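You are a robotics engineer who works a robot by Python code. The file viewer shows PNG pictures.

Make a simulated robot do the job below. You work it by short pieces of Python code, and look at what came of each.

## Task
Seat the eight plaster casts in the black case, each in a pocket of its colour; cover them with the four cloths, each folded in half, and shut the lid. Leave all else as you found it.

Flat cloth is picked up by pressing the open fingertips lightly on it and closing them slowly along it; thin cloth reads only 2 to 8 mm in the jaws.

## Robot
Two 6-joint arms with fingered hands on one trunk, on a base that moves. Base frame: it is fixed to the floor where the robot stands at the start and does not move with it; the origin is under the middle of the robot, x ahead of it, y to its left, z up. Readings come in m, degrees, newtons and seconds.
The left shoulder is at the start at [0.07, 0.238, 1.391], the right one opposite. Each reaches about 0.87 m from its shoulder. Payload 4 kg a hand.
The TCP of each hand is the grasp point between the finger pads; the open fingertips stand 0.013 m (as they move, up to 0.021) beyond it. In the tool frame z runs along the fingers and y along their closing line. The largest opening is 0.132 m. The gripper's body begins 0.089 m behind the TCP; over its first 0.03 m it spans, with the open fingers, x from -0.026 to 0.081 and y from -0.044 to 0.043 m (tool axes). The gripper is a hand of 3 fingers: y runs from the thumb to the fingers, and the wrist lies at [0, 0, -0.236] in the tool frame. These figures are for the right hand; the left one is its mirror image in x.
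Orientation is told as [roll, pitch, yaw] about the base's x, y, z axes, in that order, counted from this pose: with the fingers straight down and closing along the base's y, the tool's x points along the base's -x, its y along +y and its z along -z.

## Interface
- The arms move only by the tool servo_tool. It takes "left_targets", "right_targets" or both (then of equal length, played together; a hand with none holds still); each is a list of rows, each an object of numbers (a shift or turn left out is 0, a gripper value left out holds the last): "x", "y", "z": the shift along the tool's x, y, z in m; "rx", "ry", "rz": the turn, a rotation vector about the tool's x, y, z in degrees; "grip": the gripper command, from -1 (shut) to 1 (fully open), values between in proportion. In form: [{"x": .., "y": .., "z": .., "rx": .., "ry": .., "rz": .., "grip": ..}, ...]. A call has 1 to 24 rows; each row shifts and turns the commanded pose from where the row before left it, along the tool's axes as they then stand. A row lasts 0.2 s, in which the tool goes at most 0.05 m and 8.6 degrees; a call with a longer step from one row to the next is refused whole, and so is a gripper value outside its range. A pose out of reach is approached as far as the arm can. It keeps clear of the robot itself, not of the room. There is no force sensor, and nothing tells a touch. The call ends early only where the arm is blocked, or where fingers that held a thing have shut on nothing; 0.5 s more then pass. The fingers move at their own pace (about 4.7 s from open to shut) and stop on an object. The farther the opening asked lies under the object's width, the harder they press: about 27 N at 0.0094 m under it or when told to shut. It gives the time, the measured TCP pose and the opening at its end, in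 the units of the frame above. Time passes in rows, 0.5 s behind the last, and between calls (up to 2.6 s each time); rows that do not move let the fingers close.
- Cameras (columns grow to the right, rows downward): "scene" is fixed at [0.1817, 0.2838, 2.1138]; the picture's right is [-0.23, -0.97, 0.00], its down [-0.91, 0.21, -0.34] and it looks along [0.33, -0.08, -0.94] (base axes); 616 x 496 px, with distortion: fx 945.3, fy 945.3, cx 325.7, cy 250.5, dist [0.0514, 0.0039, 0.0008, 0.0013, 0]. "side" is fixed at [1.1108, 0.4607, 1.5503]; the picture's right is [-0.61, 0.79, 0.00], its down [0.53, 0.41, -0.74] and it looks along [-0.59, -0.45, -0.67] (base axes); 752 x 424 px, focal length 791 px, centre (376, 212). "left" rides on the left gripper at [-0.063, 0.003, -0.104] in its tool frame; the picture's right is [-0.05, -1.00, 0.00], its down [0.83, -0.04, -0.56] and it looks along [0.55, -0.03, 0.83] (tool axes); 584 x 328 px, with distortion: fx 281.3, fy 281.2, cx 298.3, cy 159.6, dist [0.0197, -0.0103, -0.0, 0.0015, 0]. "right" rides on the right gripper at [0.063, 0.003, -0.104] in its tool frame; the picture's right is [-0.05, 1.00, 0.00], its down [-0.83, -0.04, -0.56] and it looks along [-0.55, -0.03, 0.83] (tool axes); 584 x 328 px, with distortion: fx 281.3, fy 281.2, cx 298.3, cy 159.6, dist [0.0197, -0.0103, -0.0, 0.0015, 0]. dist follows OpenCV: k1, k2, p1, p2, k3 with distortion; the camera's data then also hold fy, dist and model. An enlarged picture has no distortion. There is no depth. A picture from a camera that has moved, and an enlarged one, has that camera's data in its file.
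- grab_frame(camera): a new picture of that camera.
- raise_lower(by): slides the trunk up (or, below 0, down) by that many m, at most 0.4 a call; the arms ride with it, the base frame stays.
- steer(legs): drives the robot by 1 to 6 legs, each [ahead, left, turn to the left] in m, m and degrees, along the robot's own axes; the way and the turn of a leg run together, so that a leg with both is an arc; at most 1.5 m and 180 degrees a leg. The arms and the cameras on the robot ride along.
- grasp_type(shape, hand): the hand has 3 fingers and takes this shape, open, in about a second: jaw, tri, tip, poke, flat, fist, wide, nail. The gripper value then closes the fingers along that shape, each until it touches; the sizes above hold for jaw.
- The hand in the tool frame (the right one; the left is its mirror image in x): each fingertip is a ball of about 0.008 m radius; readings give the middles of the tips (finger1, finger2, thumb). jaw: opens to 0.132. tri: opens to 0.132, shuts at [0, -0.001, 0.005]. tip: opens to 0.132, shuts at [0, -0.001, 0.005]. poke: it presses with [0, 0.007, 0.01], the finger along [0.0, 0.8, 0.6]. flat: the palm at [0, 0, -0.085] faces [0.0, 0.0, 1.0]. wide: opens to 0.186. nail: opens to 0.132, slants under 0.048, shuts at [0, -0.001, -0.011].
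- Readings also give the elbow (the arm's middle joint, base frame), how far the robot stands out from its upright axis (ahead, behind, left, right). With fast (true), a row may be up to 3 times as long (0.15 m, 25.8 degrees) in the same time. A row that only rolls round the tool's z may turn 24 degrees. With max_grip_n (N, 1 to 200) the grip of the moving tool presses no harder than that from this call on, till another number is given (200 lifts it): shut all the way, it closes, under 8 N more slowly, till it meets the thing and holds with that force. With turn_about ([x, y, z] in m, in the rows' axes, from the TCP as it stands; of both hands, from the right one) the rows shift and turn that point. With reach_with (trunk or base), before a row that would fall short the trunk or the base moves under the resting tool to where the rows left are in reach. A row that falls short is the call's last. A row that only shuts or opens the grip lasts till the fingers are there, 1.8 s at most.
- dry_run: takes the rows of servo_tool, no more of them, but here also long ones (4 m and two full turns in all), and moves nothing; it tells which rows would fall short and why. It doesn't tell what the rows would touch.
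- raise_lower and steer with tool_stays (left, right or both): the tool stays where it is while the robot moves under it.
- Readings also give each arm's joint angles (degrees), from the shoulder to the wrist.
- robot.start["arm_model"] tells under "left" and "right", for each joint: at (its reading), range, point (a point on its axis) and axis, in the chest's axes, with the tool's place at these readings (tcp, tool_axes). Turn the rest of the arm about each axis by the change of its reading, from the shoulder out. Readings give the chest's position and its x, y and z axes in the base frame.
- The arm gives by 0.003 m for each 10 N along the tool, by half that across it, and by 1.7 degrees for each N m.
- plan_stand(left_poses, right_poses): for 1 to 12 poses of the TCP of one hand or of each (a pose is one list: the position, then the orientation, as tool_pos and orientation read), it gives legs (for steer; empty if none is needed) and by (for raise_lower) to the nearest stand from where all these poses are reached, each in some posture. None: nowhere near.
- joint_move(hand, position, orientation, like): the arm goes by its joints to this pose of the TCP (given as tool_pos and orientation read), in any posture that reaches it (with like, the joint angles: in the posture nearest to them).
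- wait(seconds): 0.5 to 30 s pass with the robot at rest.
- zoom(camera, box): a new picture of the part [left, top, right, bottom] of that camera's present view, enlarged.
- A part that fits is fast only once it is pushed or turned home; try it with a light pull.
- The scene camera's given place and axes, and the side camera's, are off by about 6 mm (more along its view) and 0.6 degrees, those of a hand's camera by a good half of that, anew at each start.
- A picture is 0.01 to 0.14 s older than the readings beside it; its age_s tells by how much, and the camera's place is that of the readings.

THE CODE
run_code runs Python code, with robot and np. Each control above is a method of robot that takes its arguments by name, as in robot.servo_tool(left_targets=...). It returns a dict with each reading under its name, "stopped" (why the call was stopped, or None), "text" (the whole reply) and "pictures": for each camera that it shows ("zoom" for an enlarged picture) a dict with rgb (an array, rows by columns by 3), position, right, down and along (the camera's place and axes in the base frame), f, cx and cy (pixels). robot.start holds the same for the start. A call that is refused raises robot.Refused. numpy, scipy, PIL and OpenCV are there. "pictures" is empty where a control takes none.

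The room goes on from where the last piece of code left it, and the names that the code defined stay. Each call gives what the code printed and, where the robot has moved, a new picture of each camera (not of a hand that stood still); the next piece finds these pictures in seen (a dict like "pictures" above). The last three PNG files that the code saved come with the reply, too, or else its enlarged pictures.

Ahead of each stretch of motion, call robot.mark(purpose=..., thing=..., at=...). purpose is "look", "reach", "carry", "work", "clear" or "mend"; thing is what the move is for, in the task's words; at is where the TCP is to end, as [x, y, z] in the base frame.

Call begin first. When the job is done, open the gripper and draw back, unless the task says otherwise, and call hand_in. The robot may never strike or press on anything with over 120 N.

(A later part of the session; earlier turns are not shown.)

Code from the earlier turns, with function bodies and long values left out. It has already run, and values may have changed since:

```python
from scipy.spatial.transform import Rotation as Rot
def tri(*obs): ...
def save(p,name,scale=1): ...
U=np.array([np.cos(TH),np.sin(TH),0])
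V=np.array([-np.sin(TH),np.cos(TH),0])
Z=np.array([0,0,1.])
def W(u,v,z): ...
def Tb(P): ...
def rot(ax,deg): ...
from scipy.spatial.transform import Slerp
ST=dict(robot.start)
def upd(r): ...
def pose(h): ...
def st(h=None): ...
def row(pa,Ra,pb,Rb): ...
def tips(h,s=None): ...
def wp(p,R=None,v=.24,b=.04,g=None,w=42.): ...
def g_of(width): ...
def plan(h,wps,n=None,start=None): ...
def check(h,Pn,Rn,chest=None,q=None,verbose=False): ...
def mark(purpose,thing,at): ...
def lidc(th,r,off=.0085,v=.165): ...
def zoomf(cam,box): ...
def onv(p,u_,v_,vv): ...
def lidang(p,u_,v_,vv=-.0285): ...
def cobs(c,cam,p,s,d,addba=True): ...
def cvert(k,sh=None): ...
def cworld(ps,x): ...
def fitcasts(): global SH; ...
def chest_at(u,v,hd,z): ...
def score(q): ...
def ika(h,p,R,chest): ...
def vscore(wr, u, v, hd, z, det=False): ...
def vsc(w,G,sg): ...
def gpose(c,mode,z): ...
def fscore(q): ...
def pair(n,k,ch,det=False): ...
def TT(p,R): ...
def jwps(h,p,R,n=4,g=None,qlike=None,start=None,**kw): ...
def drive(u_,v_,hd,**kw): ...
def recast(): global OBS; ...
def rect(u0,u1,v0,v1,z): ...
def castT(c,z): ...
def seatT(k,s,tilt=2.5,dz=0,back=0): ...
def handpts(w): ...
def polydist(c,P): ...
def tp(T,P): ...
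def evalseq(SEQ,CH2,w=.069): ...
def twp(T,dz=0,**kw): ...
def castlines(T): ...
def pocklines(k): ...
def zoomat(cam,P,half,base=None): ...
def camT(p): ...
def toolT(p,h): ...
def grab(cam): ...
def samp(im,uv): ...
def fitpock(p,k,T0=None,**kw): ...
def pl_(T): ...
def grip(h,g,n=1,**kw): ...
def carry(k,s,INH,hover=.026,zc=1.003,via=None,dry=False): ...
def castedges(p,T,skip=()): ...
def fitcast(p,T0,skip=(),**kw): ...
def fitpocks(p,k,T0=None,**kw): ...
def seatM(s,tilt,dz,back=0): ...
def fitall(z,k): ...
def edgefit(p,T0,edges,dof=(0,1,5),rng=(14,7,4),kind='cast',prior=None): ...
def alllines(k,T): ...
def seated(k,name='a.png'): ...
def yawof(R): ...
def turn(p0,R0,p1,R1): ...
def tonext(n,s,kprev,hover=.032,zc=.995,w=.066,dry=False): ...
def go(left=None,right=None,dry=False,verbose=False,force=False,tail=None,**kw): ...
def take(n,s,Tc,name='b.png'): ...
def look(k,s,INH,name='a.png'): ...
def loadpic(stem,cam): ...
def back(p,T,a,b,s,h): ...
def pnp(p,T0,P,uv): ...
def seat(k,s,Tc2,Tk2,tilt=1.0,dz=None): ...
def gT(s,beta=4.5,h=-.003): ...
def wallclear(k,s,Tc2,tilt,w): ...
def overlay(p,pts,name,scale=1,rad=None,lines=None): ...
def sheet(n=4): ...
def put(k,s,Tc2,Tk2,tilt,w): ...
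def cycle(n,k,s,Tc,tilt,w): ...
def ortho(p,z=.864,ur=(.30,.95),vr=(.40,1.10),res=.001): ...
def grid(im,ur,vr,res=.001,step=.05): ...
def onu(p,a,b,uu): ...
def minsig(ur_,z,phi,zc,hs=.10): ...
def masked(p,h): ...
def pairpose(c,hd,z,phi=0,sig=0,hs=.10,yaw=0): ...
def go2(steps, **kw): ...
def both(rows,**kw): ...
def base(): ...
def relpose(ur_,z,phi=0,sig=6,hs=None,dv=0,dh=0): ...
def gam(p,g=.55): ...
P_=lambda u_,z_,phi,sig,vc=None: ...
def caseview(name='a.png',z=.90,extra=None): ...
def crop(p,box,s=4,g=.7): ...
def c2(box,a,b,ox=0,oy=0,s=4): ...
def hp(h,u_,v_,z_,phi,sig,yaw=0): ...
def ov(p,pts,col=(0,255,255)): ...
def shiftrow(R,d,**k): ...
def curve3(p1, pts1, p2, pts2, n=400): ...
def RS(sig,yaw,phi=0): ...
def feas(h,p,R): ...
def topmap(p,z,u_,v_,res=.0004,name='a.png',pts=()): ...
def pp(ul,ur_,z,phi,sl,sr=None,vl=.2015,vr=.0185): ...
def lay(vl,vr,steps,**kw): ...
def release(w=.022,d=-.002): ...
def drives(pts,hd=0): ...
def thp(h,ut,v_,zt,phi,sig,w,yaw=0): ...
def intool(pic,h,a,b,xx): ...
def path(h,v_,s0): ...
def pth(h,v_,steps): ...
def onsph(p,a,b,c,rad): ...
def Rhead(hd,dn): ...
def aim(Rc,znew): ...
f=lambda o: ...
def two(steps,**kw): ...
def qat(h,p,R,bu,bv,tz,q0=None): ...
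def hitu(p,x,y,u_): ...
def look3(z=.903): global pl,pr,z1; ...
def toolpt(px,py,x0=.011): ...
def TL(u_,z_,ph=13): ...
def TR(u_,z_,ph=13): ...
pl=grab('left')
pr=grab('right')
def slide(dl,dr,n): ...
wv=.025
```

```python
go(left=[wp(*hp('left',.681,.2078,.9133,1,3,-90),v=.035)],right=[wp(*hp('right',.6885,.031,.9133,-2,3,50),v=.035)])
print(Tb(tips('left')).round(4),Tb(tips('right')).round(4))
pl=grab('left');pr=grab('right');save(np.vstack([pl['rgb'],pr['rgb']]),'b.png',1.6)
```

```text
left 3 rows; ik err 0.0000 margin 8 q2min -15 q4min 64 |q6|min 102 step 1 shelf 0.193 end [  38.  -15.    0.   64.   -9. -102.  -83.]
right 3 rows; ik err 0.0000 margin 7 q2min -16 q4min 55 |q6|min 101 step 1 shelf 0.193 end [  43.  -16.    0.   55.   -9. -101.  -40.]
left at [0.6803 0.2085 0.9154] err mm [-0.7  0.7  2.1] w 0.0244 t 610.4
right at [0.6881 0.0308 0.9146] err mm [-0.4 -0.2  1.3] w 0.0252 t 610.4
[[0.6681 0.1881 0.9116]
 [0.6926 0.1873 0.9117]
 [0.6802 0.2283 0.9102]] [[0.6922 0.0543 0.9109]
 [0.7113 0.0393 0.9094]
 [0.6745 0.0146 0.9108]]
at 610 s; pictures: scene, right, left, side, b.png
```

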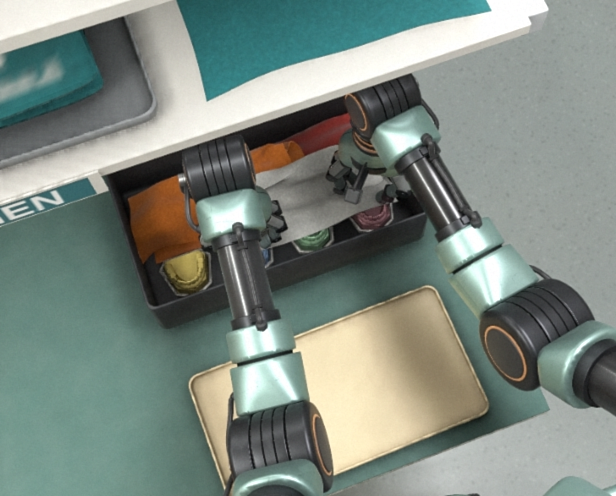

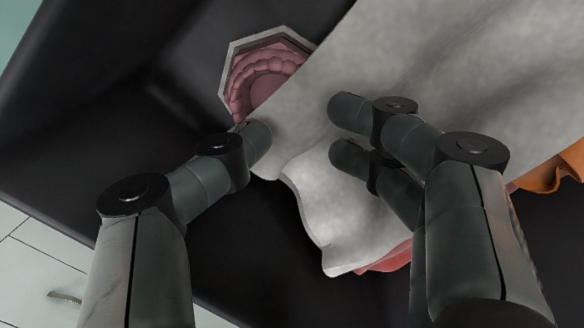

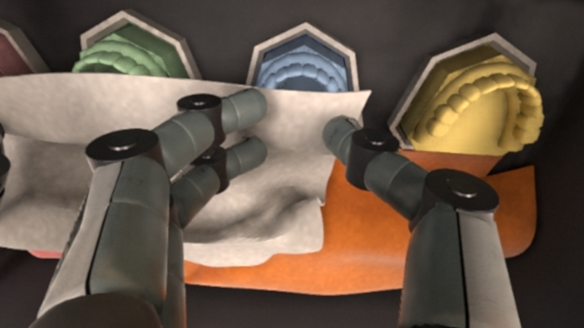

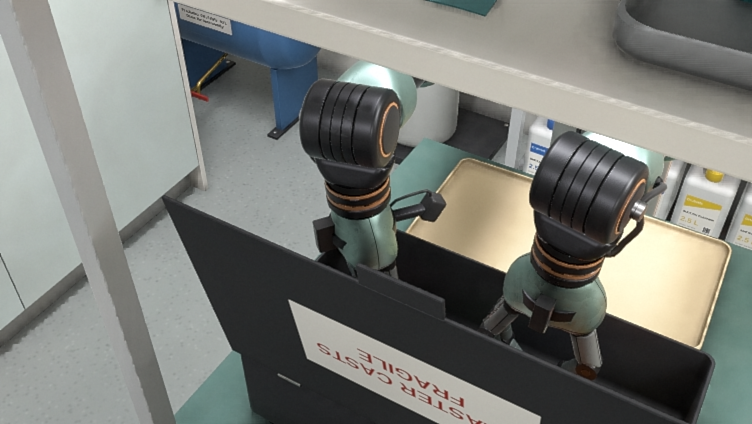

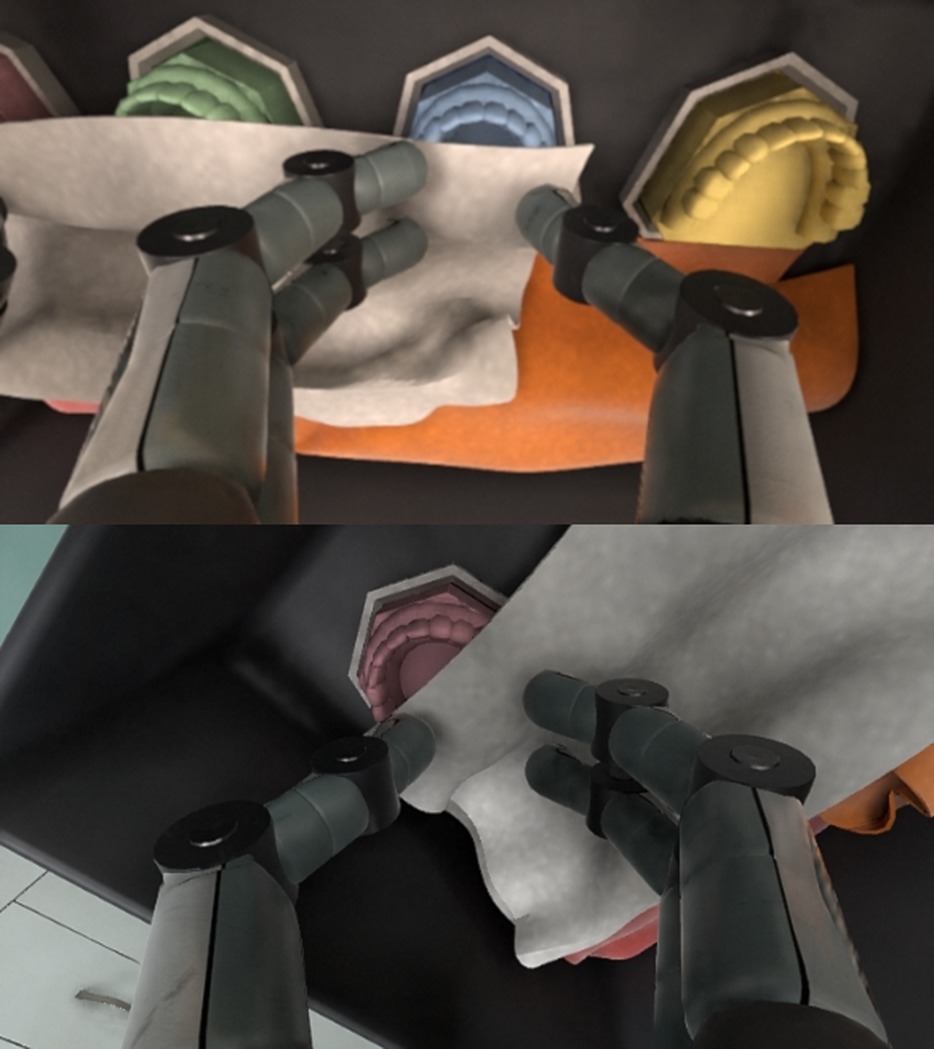

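```python
for dv in(.008,.011):
  for ph,sg in[(1,3),(-1,3),(-3,3),(-3,4)]: print('L',dv,ph,sg,feas('left',*hp('left',.681,.208-dv,.915,ph,sg,-90)))
for d in(.008,.011):
  for ph,sg in[(-2,3),(-3,3),(-4,4)]: print('R',d,ph,sg,feas('right',*hp('right',.6885+d*.643,.031+d*.766,.915,ph,sg,50)))
```

```text
L 0.008 1 3 (False, array([  39.,  -16.,    0.,   63.,  -10., -101.,  -82.]))
L 0.008 -1 3 (True, array([  41.,  -16.,    0.,   60.,   -9., -102.,  -82.]))
L 0.008 -3 3 (True, array([  43.,  -15.,    0.,   57.,   -8., -103.,  -81.]))
L 0.008 -3 4 (True, array([  42.,  -15.,    0.,   57.,   -6., -103.,  -81.]))
L 0.011 1 3 (False, array([  39.,  -16.,    0.,   63.,  -10., -101.,  -82.]))
L 0.011 -1 3 (True, array([  41.,  -16.,    0.,   60.,   -9., -102.,  -81.]))
L 0.011 -3 3 (True, array([  43.,  -15.,    0.,   56.,   -8., -103.,  -81.]))
L 0.011 -3 4 (True, array([  43.,  -15.,    0.,   57.,   -7., -103.,  -81.]))
R 0.008 -2 3 (True, array([ 45., -16.,   0.,  51.,  -8., -99., -39.]))
R 0.008 -3 3 (True, array([ 47., -16.,   0.,  49.,  -8., -99., -39.]))
R 0.008 -4 4 (True, array([  48.,  -15.,    0.,   48.,   -6., -100.,  -39.]))
R 0.011 -2 3 (True, array([ 46., -16.,   0.,  50.,  -8., -99., -39.]))
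R 0.011 -3 3 (True, array([ 47., -16.,   0.,  48.,  -7., -99., -38.]))
R 0.011 -4 4 (True, array([ 48., -16.,   0.,  46.,  -6., -99., -38.]))
at 610 s; pictures: scene, side
```

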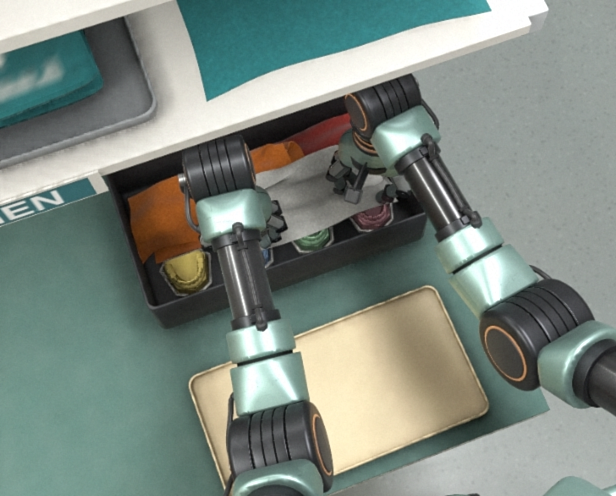

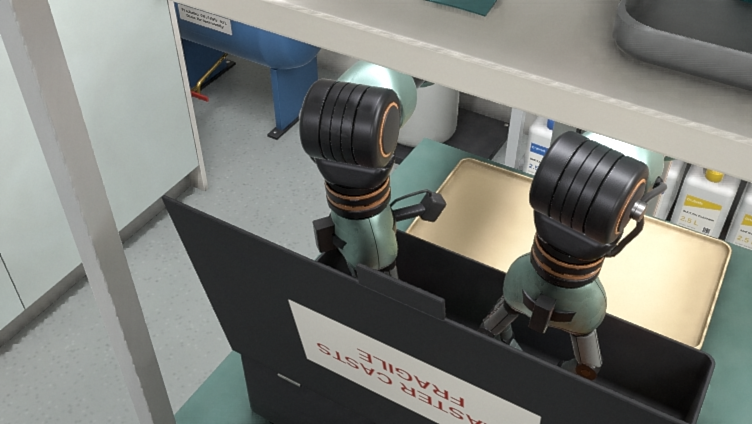

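```python
def creep(h,d,R1=None,n=5):
    p0,R0=pose(h);R1=R0 if R1 is None else R1;S_=Slerp([0,1],Rot.from_matrix([R0,R1]));rows=[];pa,Ra=p0,R0
    for i in range(1,n+1):
        p,Rr=p0+np.array(d)*i/n,S_(i/n).as_matrix();r_=row(pa,Ra,p,Rr);r_['grip']=-1.;rows.append(r_);pa,Ra=p,Rr
    return rows+[dict(grip=-1.)]*2
rl=creep('left',V*-.011-Z*.0005,rot(V,2.2)@rot(U,.7)@pose('left')[1]);rr=creep('right',V*.010+U*.001-Z*.0003)
print(robot.dry_run(left_targets=rl,right_targets=rr)['text'][:150])
upd(robot.servo_tool(left_targets=rl,right_targets=rr));st()
print(np.array(ST['left_fingertips']).round(4),np.array(ST['right_fingertips']).round(4))
pl=grab('left');pr=grab('right');save(np.vstack([pl['rgb'],pr['rgb']]),'b.png',1.8)
```

```text
every row is in reach
left fingertips at the last pose, as now bent (base frame): [[0.641, 0.259, 0.909], [0.665, 0.261, 0.909], [0.648, 0.301, 0.908]
left T [0.6805 0.2067 0.9129] ori [3.0, 0.9, -173.0] w 0.0015 q [37.6, -15.8, 0.0, 65.4, -9.8, -102.3, -83.0]
right T [0.6902 0.0408 0.9145] ori [1.1, 3.4, -32.8] w 0.0 q [43.6, -17.1, 0.0, 54.8, -9.1, -100.6, -39.4]
t 612.3 base [0.0677, 0.1172, 7.5] chest [0.0706, 0.1196, 1.3302]
[[-0.0115 -0.008   0.0002]
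 [ 0.0122 -0.0037  0.0024]
 [-0.0005 -0.008   0.0006]] [[ 0.0116  0.0029  0.0051]
 [-0.0119 -0.0001  0.0051]
 [-0.0001 -0.0025  0.0046]]
at 613 s; pictures: scene, right, left, side, b.png
```

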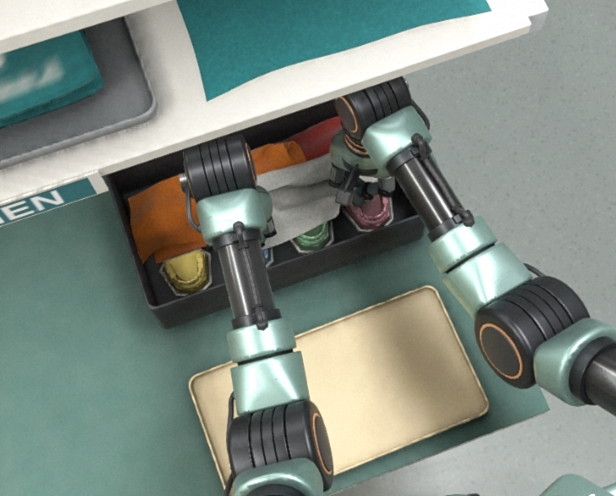

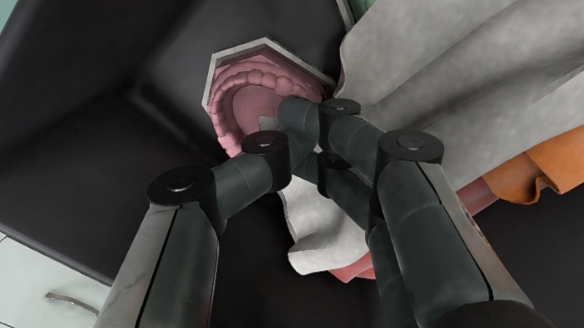

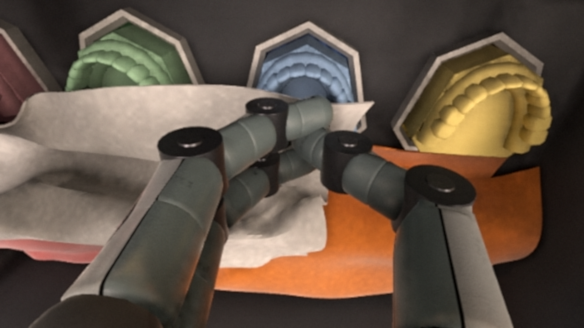

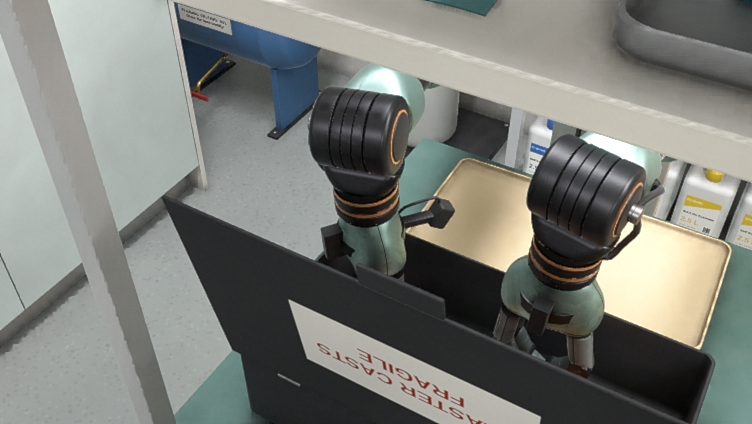

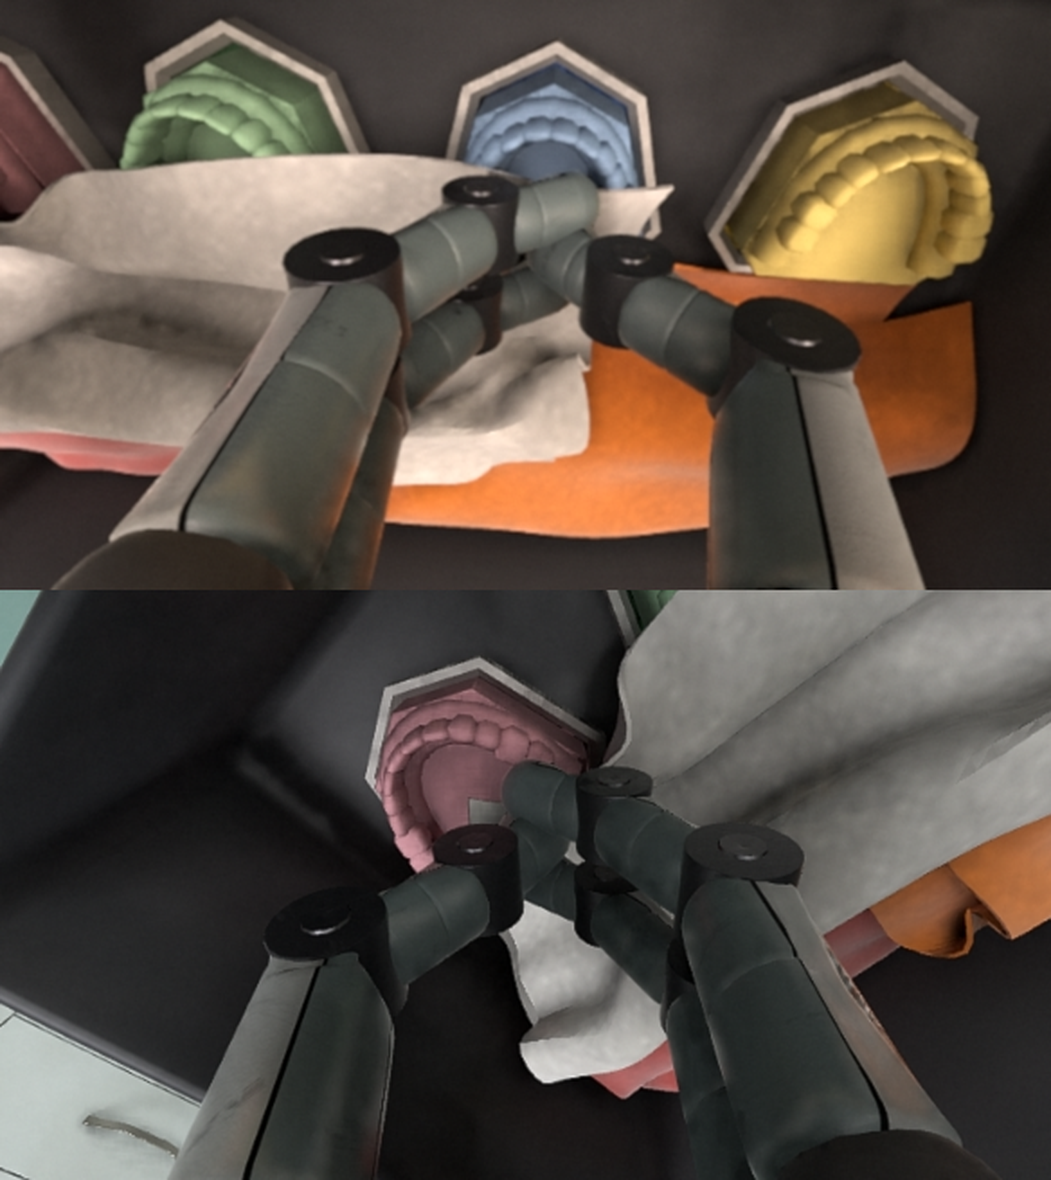

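```python
print(Tb(tips('left')).round(4),Tb(tips('right')).round(4))
save(gam(zoomf('right',[230,70,380,190]),.6),'a.png',1.7);save(gam(zoomf('left',[240,70,390,190]),.8),'b.png',1.7);save(gam(zoomf('scene',[310,160,410,240]),.7),'c.png',1.5)
```

```text
[[0.669  0.2148 0.9121]
 [0.6927 0.2103 0.9105]
 [0.68   0.2147 0.9119]] [[0.683  0.0508 0.9102]
 [0.699  0.0334 0.9087]
 [0.6885 0.0391 0.9099]]
at 613 s; pictures: a.png, b.png, c.png
```

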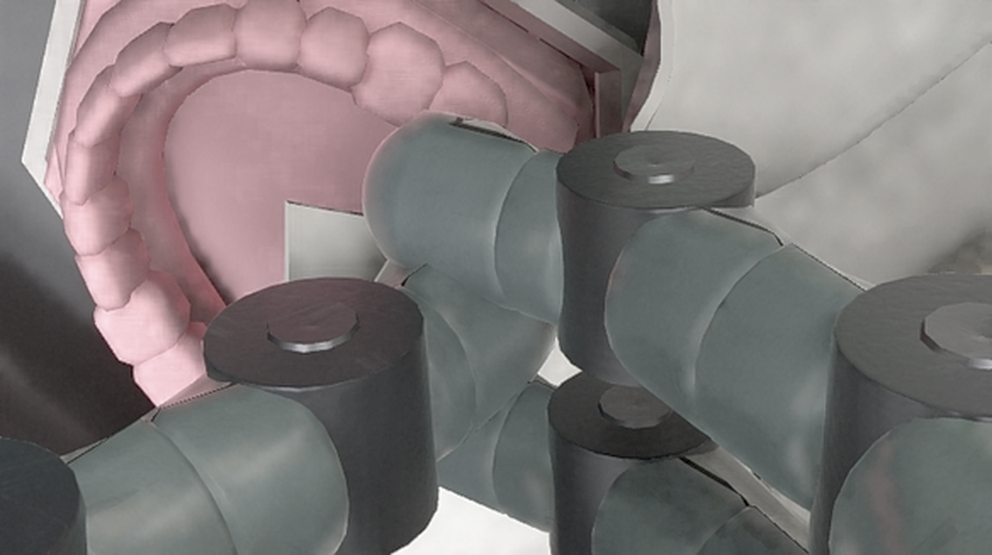

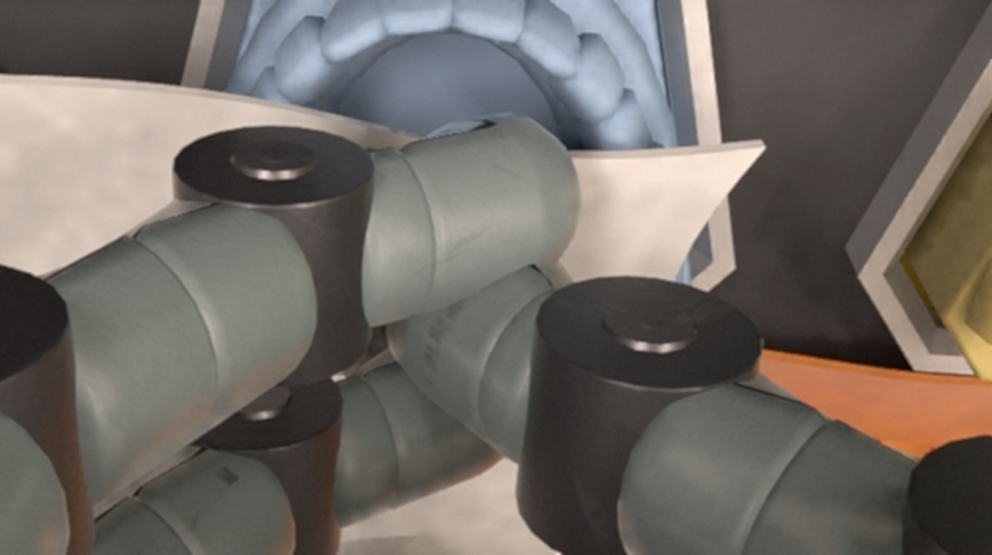

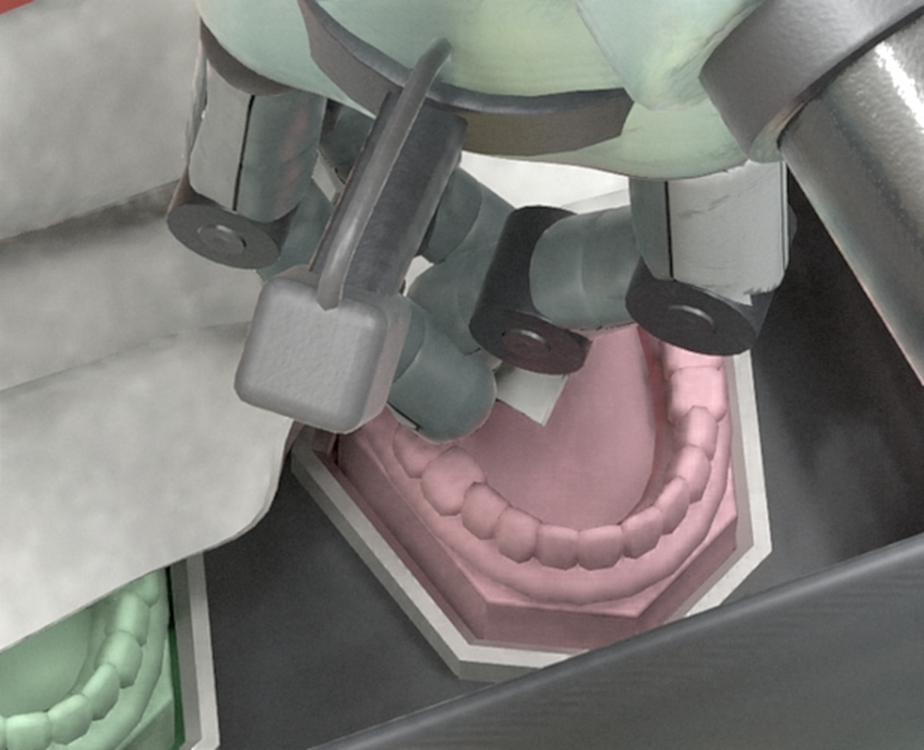

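```python
PL0=grab('left');PR0=grab('right');ZL0=zoomf('left',[150,130,400,290]);ZR0=zoomf('right',[250,120,520,300])
mark('mend','white cloth',W(.757,.025,.975))
wv=.036
go(left=[wp(*hp('left',.684,.208,.945,-1,5,-88),v=.06,b=.012),wp(*hp('left',.755,.196,.982,6,5,0),v=.1,g=g_of(wv))],
   right=[wp(*hp('right',.692,.039,.945,-2,6,48),v=.06,b=.012),wp(*hp('right',.755,.024,.982,6,5,0),v=.06,g=g_of(wv))])
look3(.915);PL1,PR1=pl,pr;save(np.vstack([pl['rgb'],pr['rgb']]),'b.png',1.8)
```

```text
left 15 rows; ik err 0.0000 margin 8 q2min -15 q4min 48 |q6|min 96 step 8 shelf 0.139 end [ 54. -14.   0.  48.  -4. -96.  10.]
right 15 rows; ik err 0.0000 margin 6 q2min -17 q4min 48 |q6|min 97 step 5 shelf 0.139 end [ 54. -14.   0.  48.  -4. -97.  10.]
left at [0.7555 0.1961 0.9823] err mm [0.5 0.1 0.3] w 0.0352 t 616.7
right at [0.7548 0.0238 0.9806] err mm [-0.2 -0.2 -1.4] w 0.0348 t 616.7
at 617 s; pictures: scene, right, left, side, a.png, c.png, b.png
```

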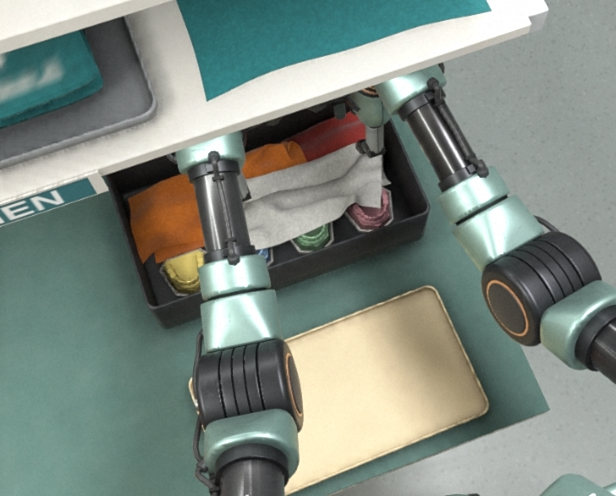

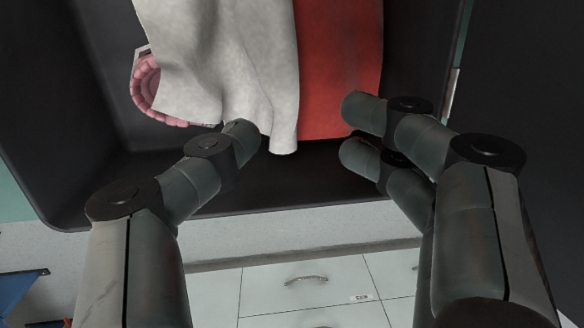

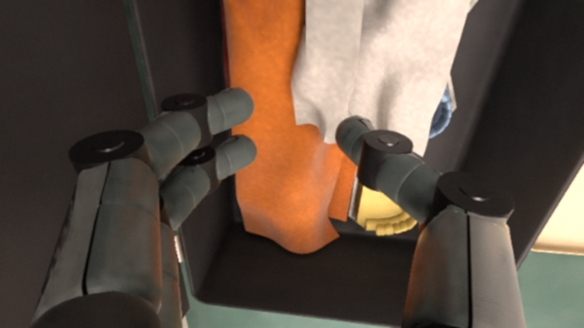

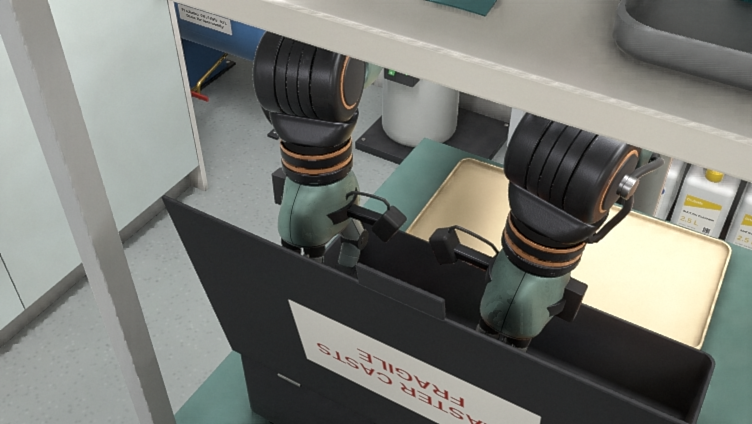

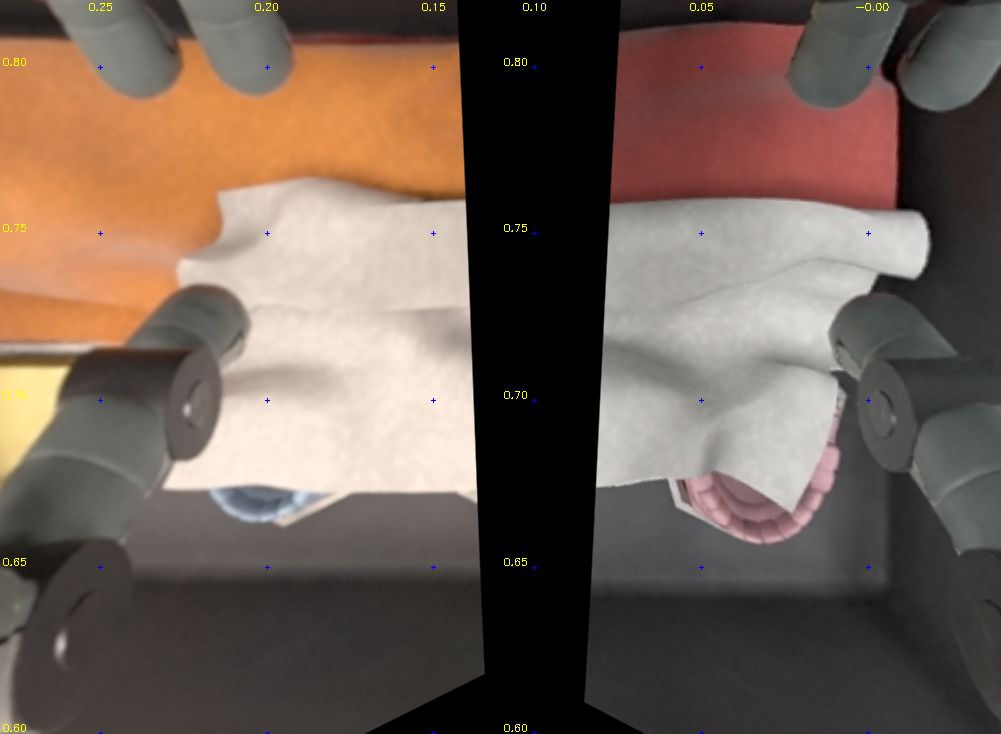

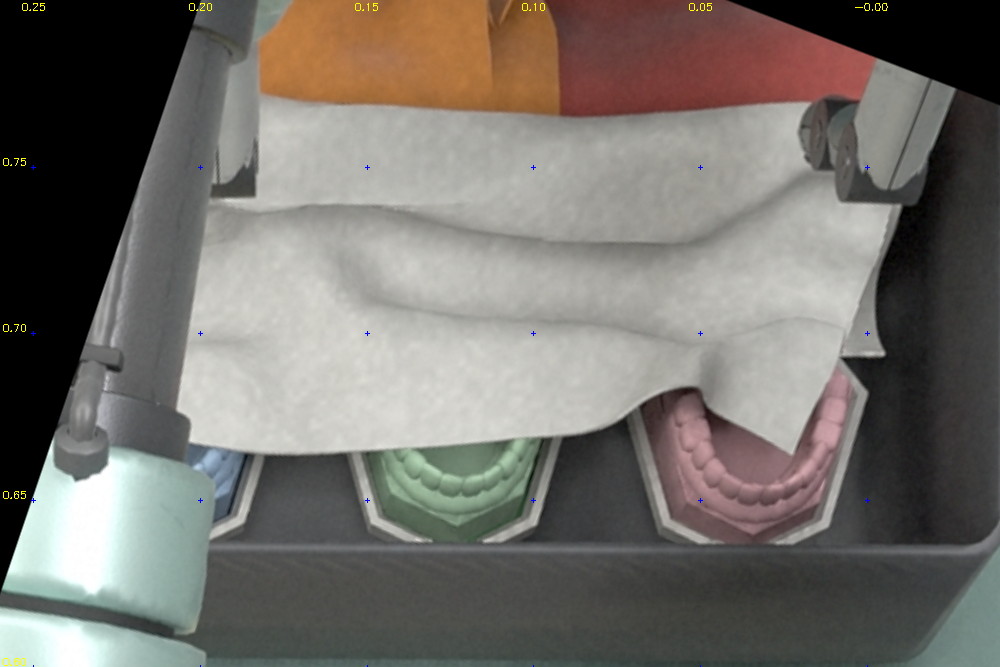

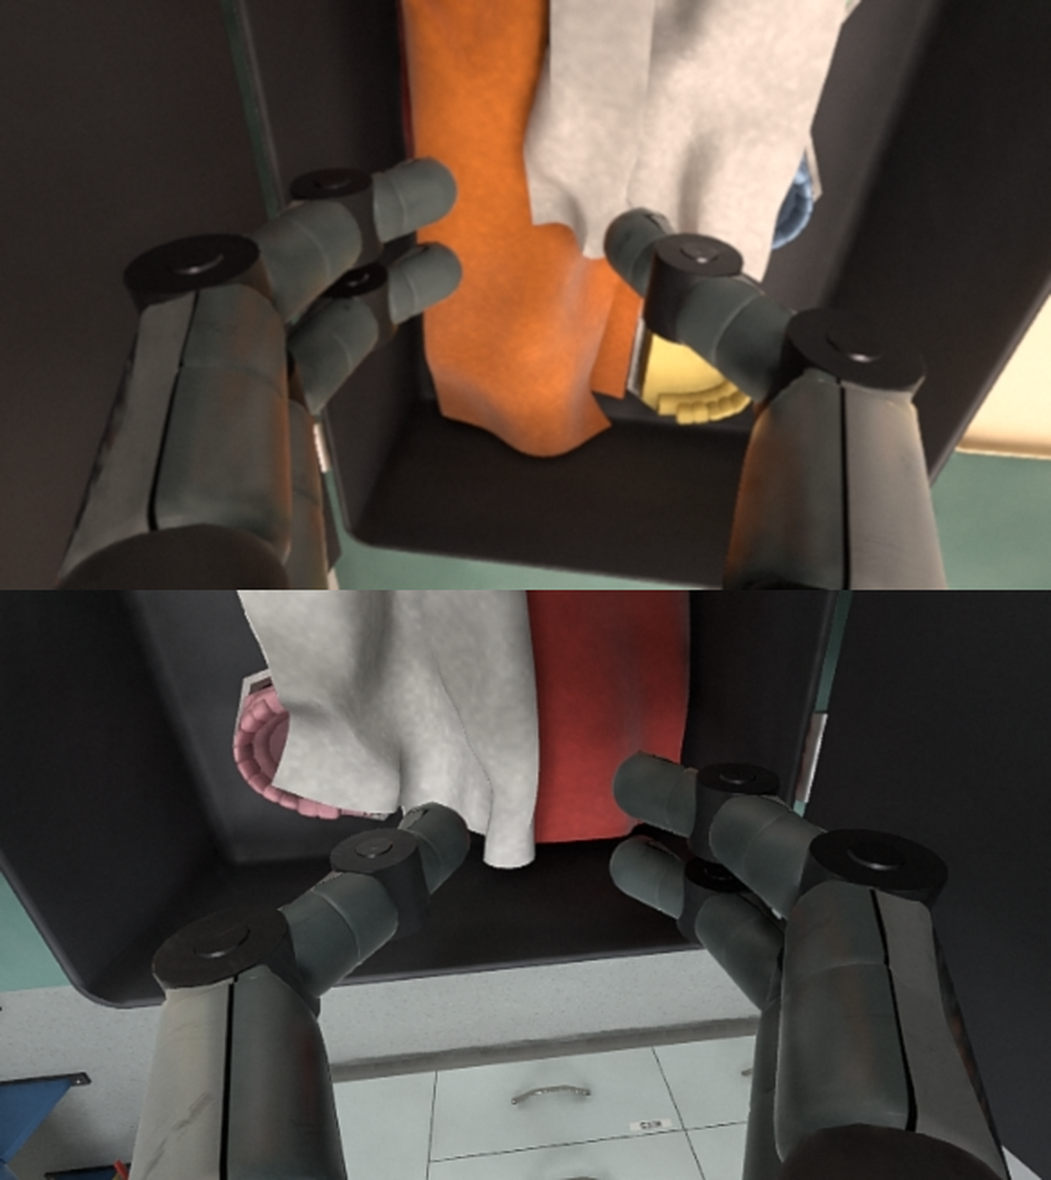

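```python
ZR1=zoomf('right',[200,40,380,180]);ZL1=zoomf('left',[250,30,430,170])
save(np.hstack([gam(ZR0,.7),gam(ZR1,.7)]),'a.png',1.3);save(np.hstack([gam(ZL0,1.1),gam(ZL1,1.1)]),'b.png',1.3);print(ZR0['rgb'].shape,ZR1['rgb'].shape)
```

```text
Traceback (most recent call last):
  File "code331", line 3, in <module>
    save(np.hstack([gam(ZR0,.7),gam(ZR1,.7)]),'a.png',1.3);save(np.hstack([gam(ZL0,1.1),gam(ZL1,1.1)]),'b.png',1.3);print(ZR0['rgb'].shape,ZR1['rgb'].shape)
    ~~~~^^^^^^^^^^^^^^^^^^^^^^^^^^^^^^^^^^^^^^^^^^^^^^^^^^
  File "code2", line 29, in save
    im=Image.fromarray(np.asarray(p['rgb'] if isinstance(p,dict) else p).astype(np.uint8))
                       ~~~~~~~~~~~~~~~~~~~~~~~~~~~~~~~~~~~~~~~~~~~~~~~~~~~~~~~~^^^^^^^^^^
TypeError: int() argument must be a string, a bytes-like object or a real number, not 'dict'
at 617 s; pictures: 1388_zoom.png, 1389_zoom.png
```

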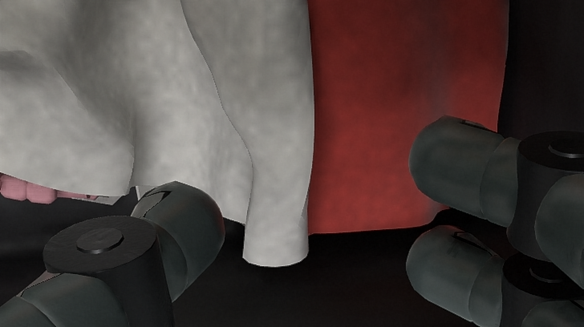

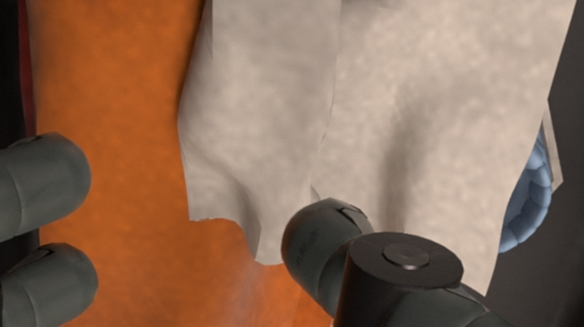

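```python
save(np.vstack([gam(ZR0,.7)['rgb'],gam(ZR1,.7)['rgb']]),'a.png',1.6);save(np.vstack([gam(ZL0,1.1)['rgb'],gam(ZL1,1.1)['rgb']]),'b.png',1.6);print(ZR0['rgb'].shape,ZR1['rgb'].shape)
```

```text
(327, 584, 3) (327, 584, 3)
at 617 s; pictures: a.png, b.png
```

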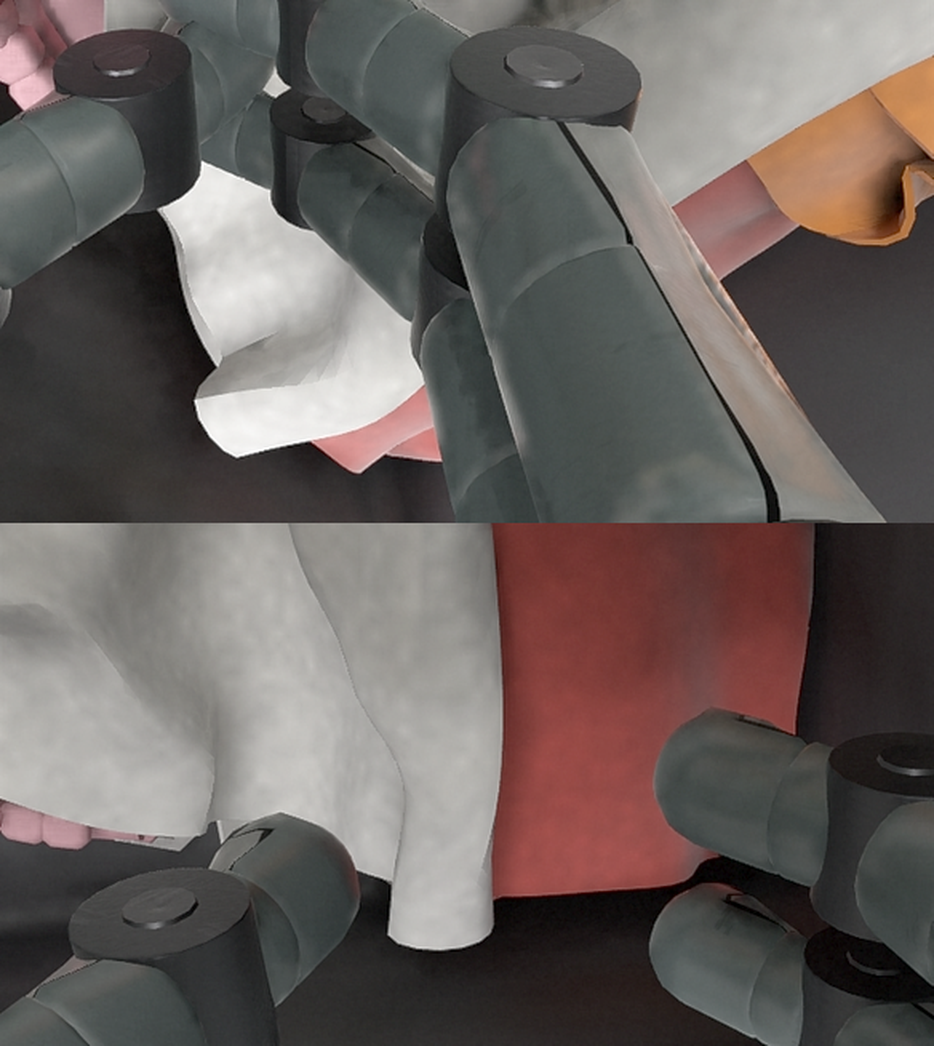

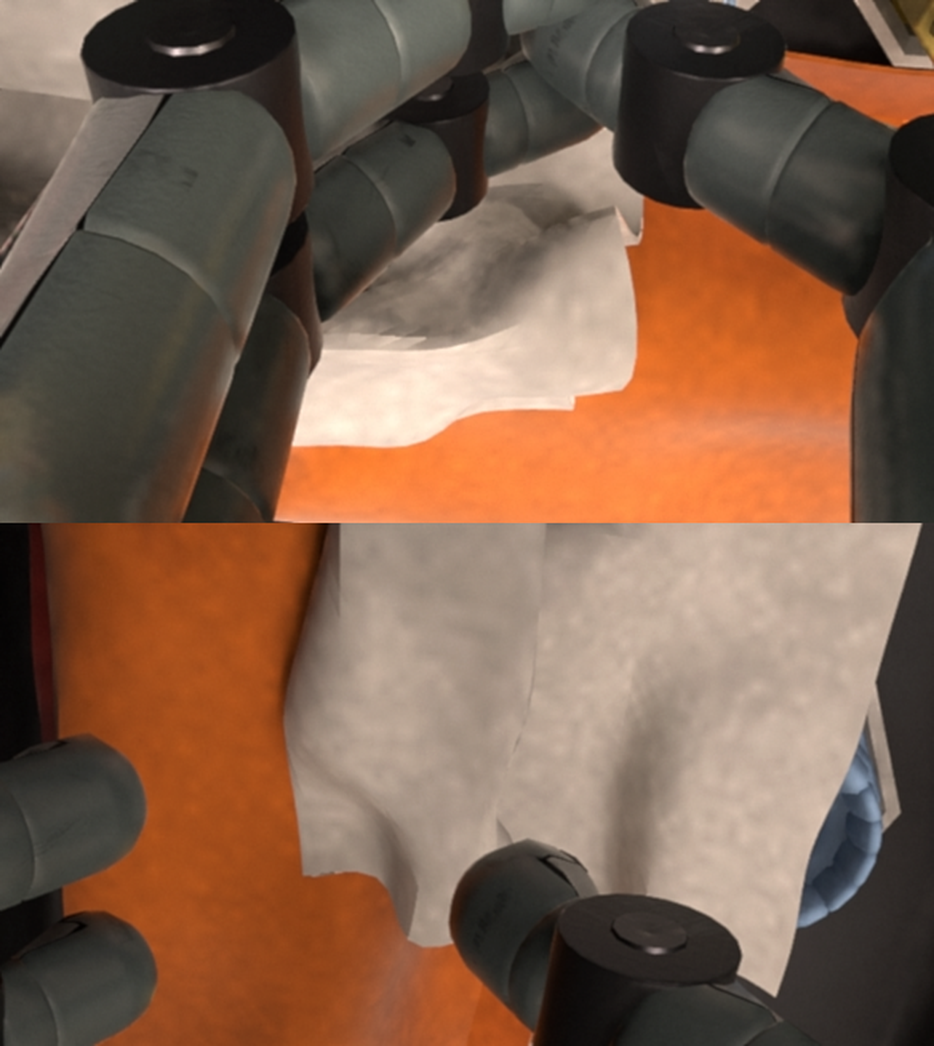

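```python
def T2(p1,a,p2,b):
    X,r_=tri((p1,a[0]/1.6,a[1]/1.6),(p2,b[0]/1.6,(b[1]-523)/1.6));return Tb(X).round(4),r_
print('R tube near top',T2(ZR0,(196,400),ZR1,(389,937)));print('R tube top',T2(ZR0,(215,440),ZR1,(440,950)));print('R tube far',T2(ZR0,(238,457),ZR1,(492,932)));print('R foot',T2(ZR0,(222,365),ZR1,(392,880)))
print('red ridge',T2(ZR0,(358,473),ZR1,(690,880)))
print('L corner',T2(ZL0,(574,409),ZL1,(302,877)));print('L ruck',T2(ZL0,(626,388),ZL1,(410,940)))
```

```text
R tube near top (array([ 0.7375, -0.0108,  0.9207]), [0.0008, 0.0008])
R tube top (array([ 0.7464, -0.0139,  0.9226]), [0.0004, 0.0004])
R tube far (array([ 0.7559, -0.0144,  0.9197]), [0.0013, 0.0013])
R foot (array([ 0.7385, -0.0035,  0.9151]), [0.0006, 0.0006])
red ridge (array([ 0.7984, -0.0149,  0.9014]), [0.0003, 0.0003])
L corner (array([0.7626, 0.2164, 0.9108]), [0.0004, 0.0004])
L ruck (array([0.7418, 0.2234, 0.9209]), [0.0002, 0.0002])
at 617 s; pictures: none, as the robot has not moved
```

```python
mark('mend','white cloth',W(.743,.020,.917))
go(left=[wp(*hp('left',.746,.187,.95,8,4),v=.06,b=.01,g=g_of(.043)),wp(*hp('left',.745,.186,.921,8,3),v=.04)],
   right=[wp(*hp('right',.745,.021,.95,5,3),v=.06,b=.01),wp(*hp('right',.7435,.020,.917,5,2),v=.04)])
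print(Tb(tips('left')).round(4),Tb(tips('right')).round(4))
pl=grab('left');pr=grab('right');save(np.vstack([pl['rgb'],gam(pr,.8)['rgb']]),'b.png',1.8)
```

```text
left 8 rows; ik err 0.0000 margin 7 q2min -16 q4min 48 |q6|min 88 step 2 shelf 0.147 end [ 48. -16.   0.  48.  -9. -88.  10.]
right 8 rows; ik err 0.0000 margin 9 q2min -14 q4min 43 |q6|min 89 step 1 shelf 0.149 end [ 51. -14.   0.  43.  -8. -89.  10.]
left at [0.7443 0.1854 0.9209] err mm [-0.7 -0.6 -0.1] w 0.0418 t 619.5
right at [0.7436 0.0198 0.9163] err mm [ 0.1 -0.2 -0.7] w 0.0348 t 619.5
[[0.7733 0.1732 0.9198]
 [0.7752 0.1974 0.9188]
 [0.7155 0.1854 0.9129]] [[0.7694 0.0326 0.9138]
 [0.7698 0.0077 0.913 ]
 [0.7162 0.0197 0.9102]]
at 619 s; pictures: scene, right, left, side, b.png
```

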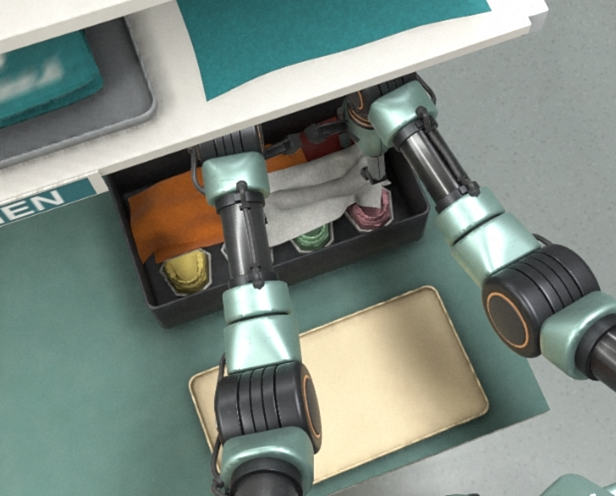

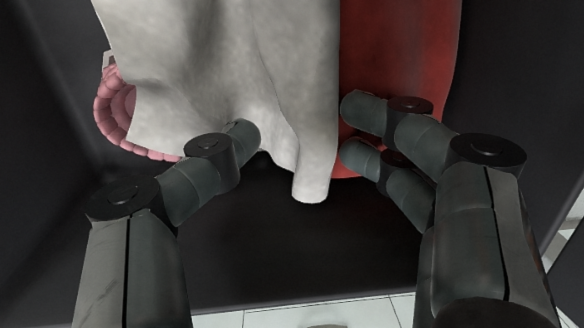

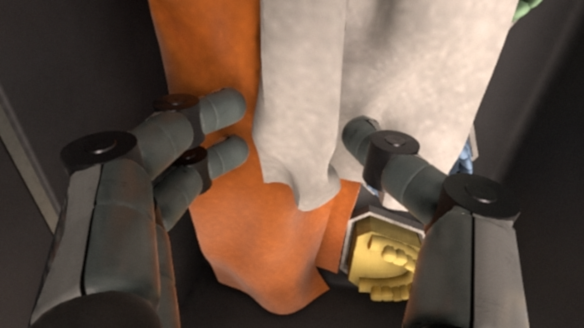

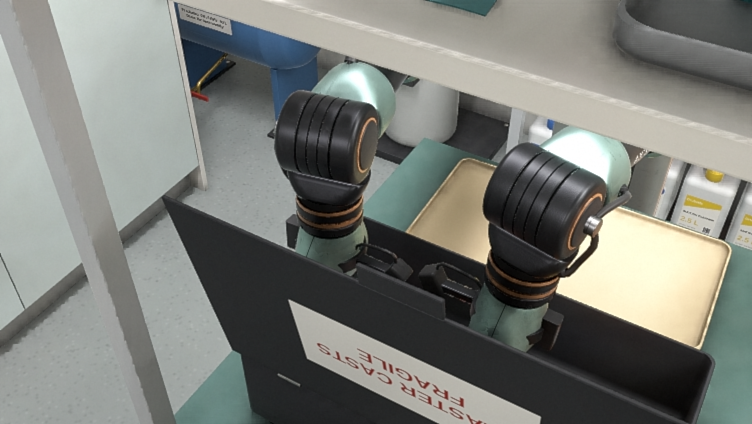

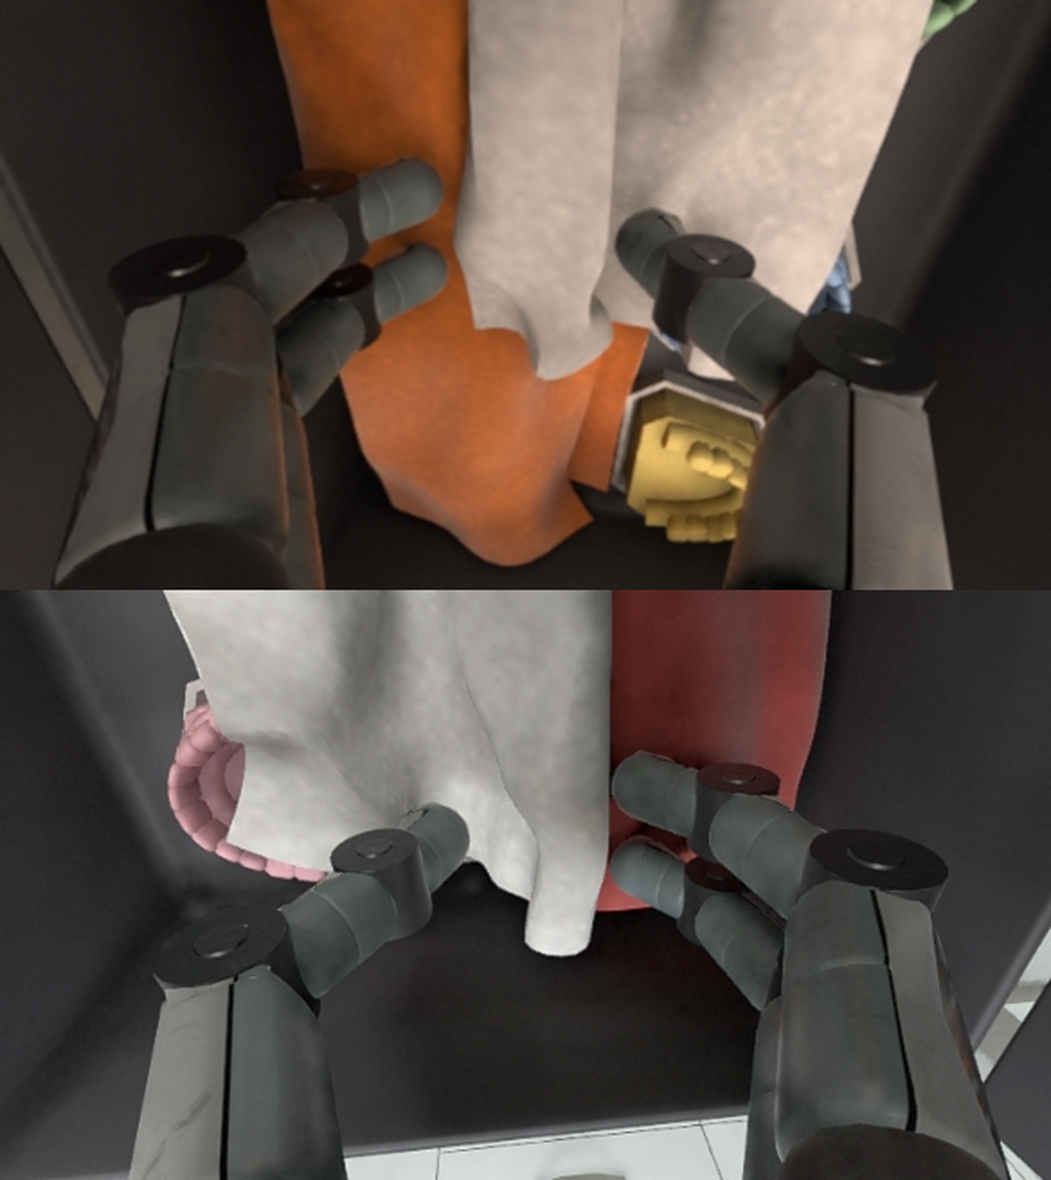

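```python
upd(robot.servo_tool(left_targets=[dict(z=.0015),dict(grip=-1.),dict(grip=-1.),dict(grip=-1.)],right_targets=[dict(),dict(grip=-1.),dict(grip=-1.),dict(grip=-1.)]))
print(np.array(ST['left_fingertips']).round(4),np.array(ST['right_fingertips']).round(4));st()
pl=grab('left');pr=grab('right');save(np.vstack([pl['rgb'],gam(pr,.8)['rgb']]),'b.png',1.8)
```

```text
[[-0.0114  0.0048  0.0062]
 [ 0.0116  0.0042  0.0067]
 [ 0.0003 -0.0085  0.0046]] [[ 0.0118  0.0083  0.0063]
 [-0.0112  0.0068  0.0062]
 [ 0.0002 -0.0045  0.0047]]
left T [0.7451 0.1853 0.9197] ori [7.9, -3.0, -83.2] w 0.0 q [47.4, -16.0, 0.0, 49.2, -9.3, -89.0, 10.2]
right T [0.7436 0.0202 0.9163] ori [5.0, 1.9, -82.7] w 0.0 q [49.6, -14.2, 0.0, 45.4, -8.2, -90.4, 10.2]
t 622.1 base [0.0677, 0.1173, 7.5] chest [0.0719, 0.1197, 1.3303]
at 623 s; pictures: scene, right, left, side, b.png
```

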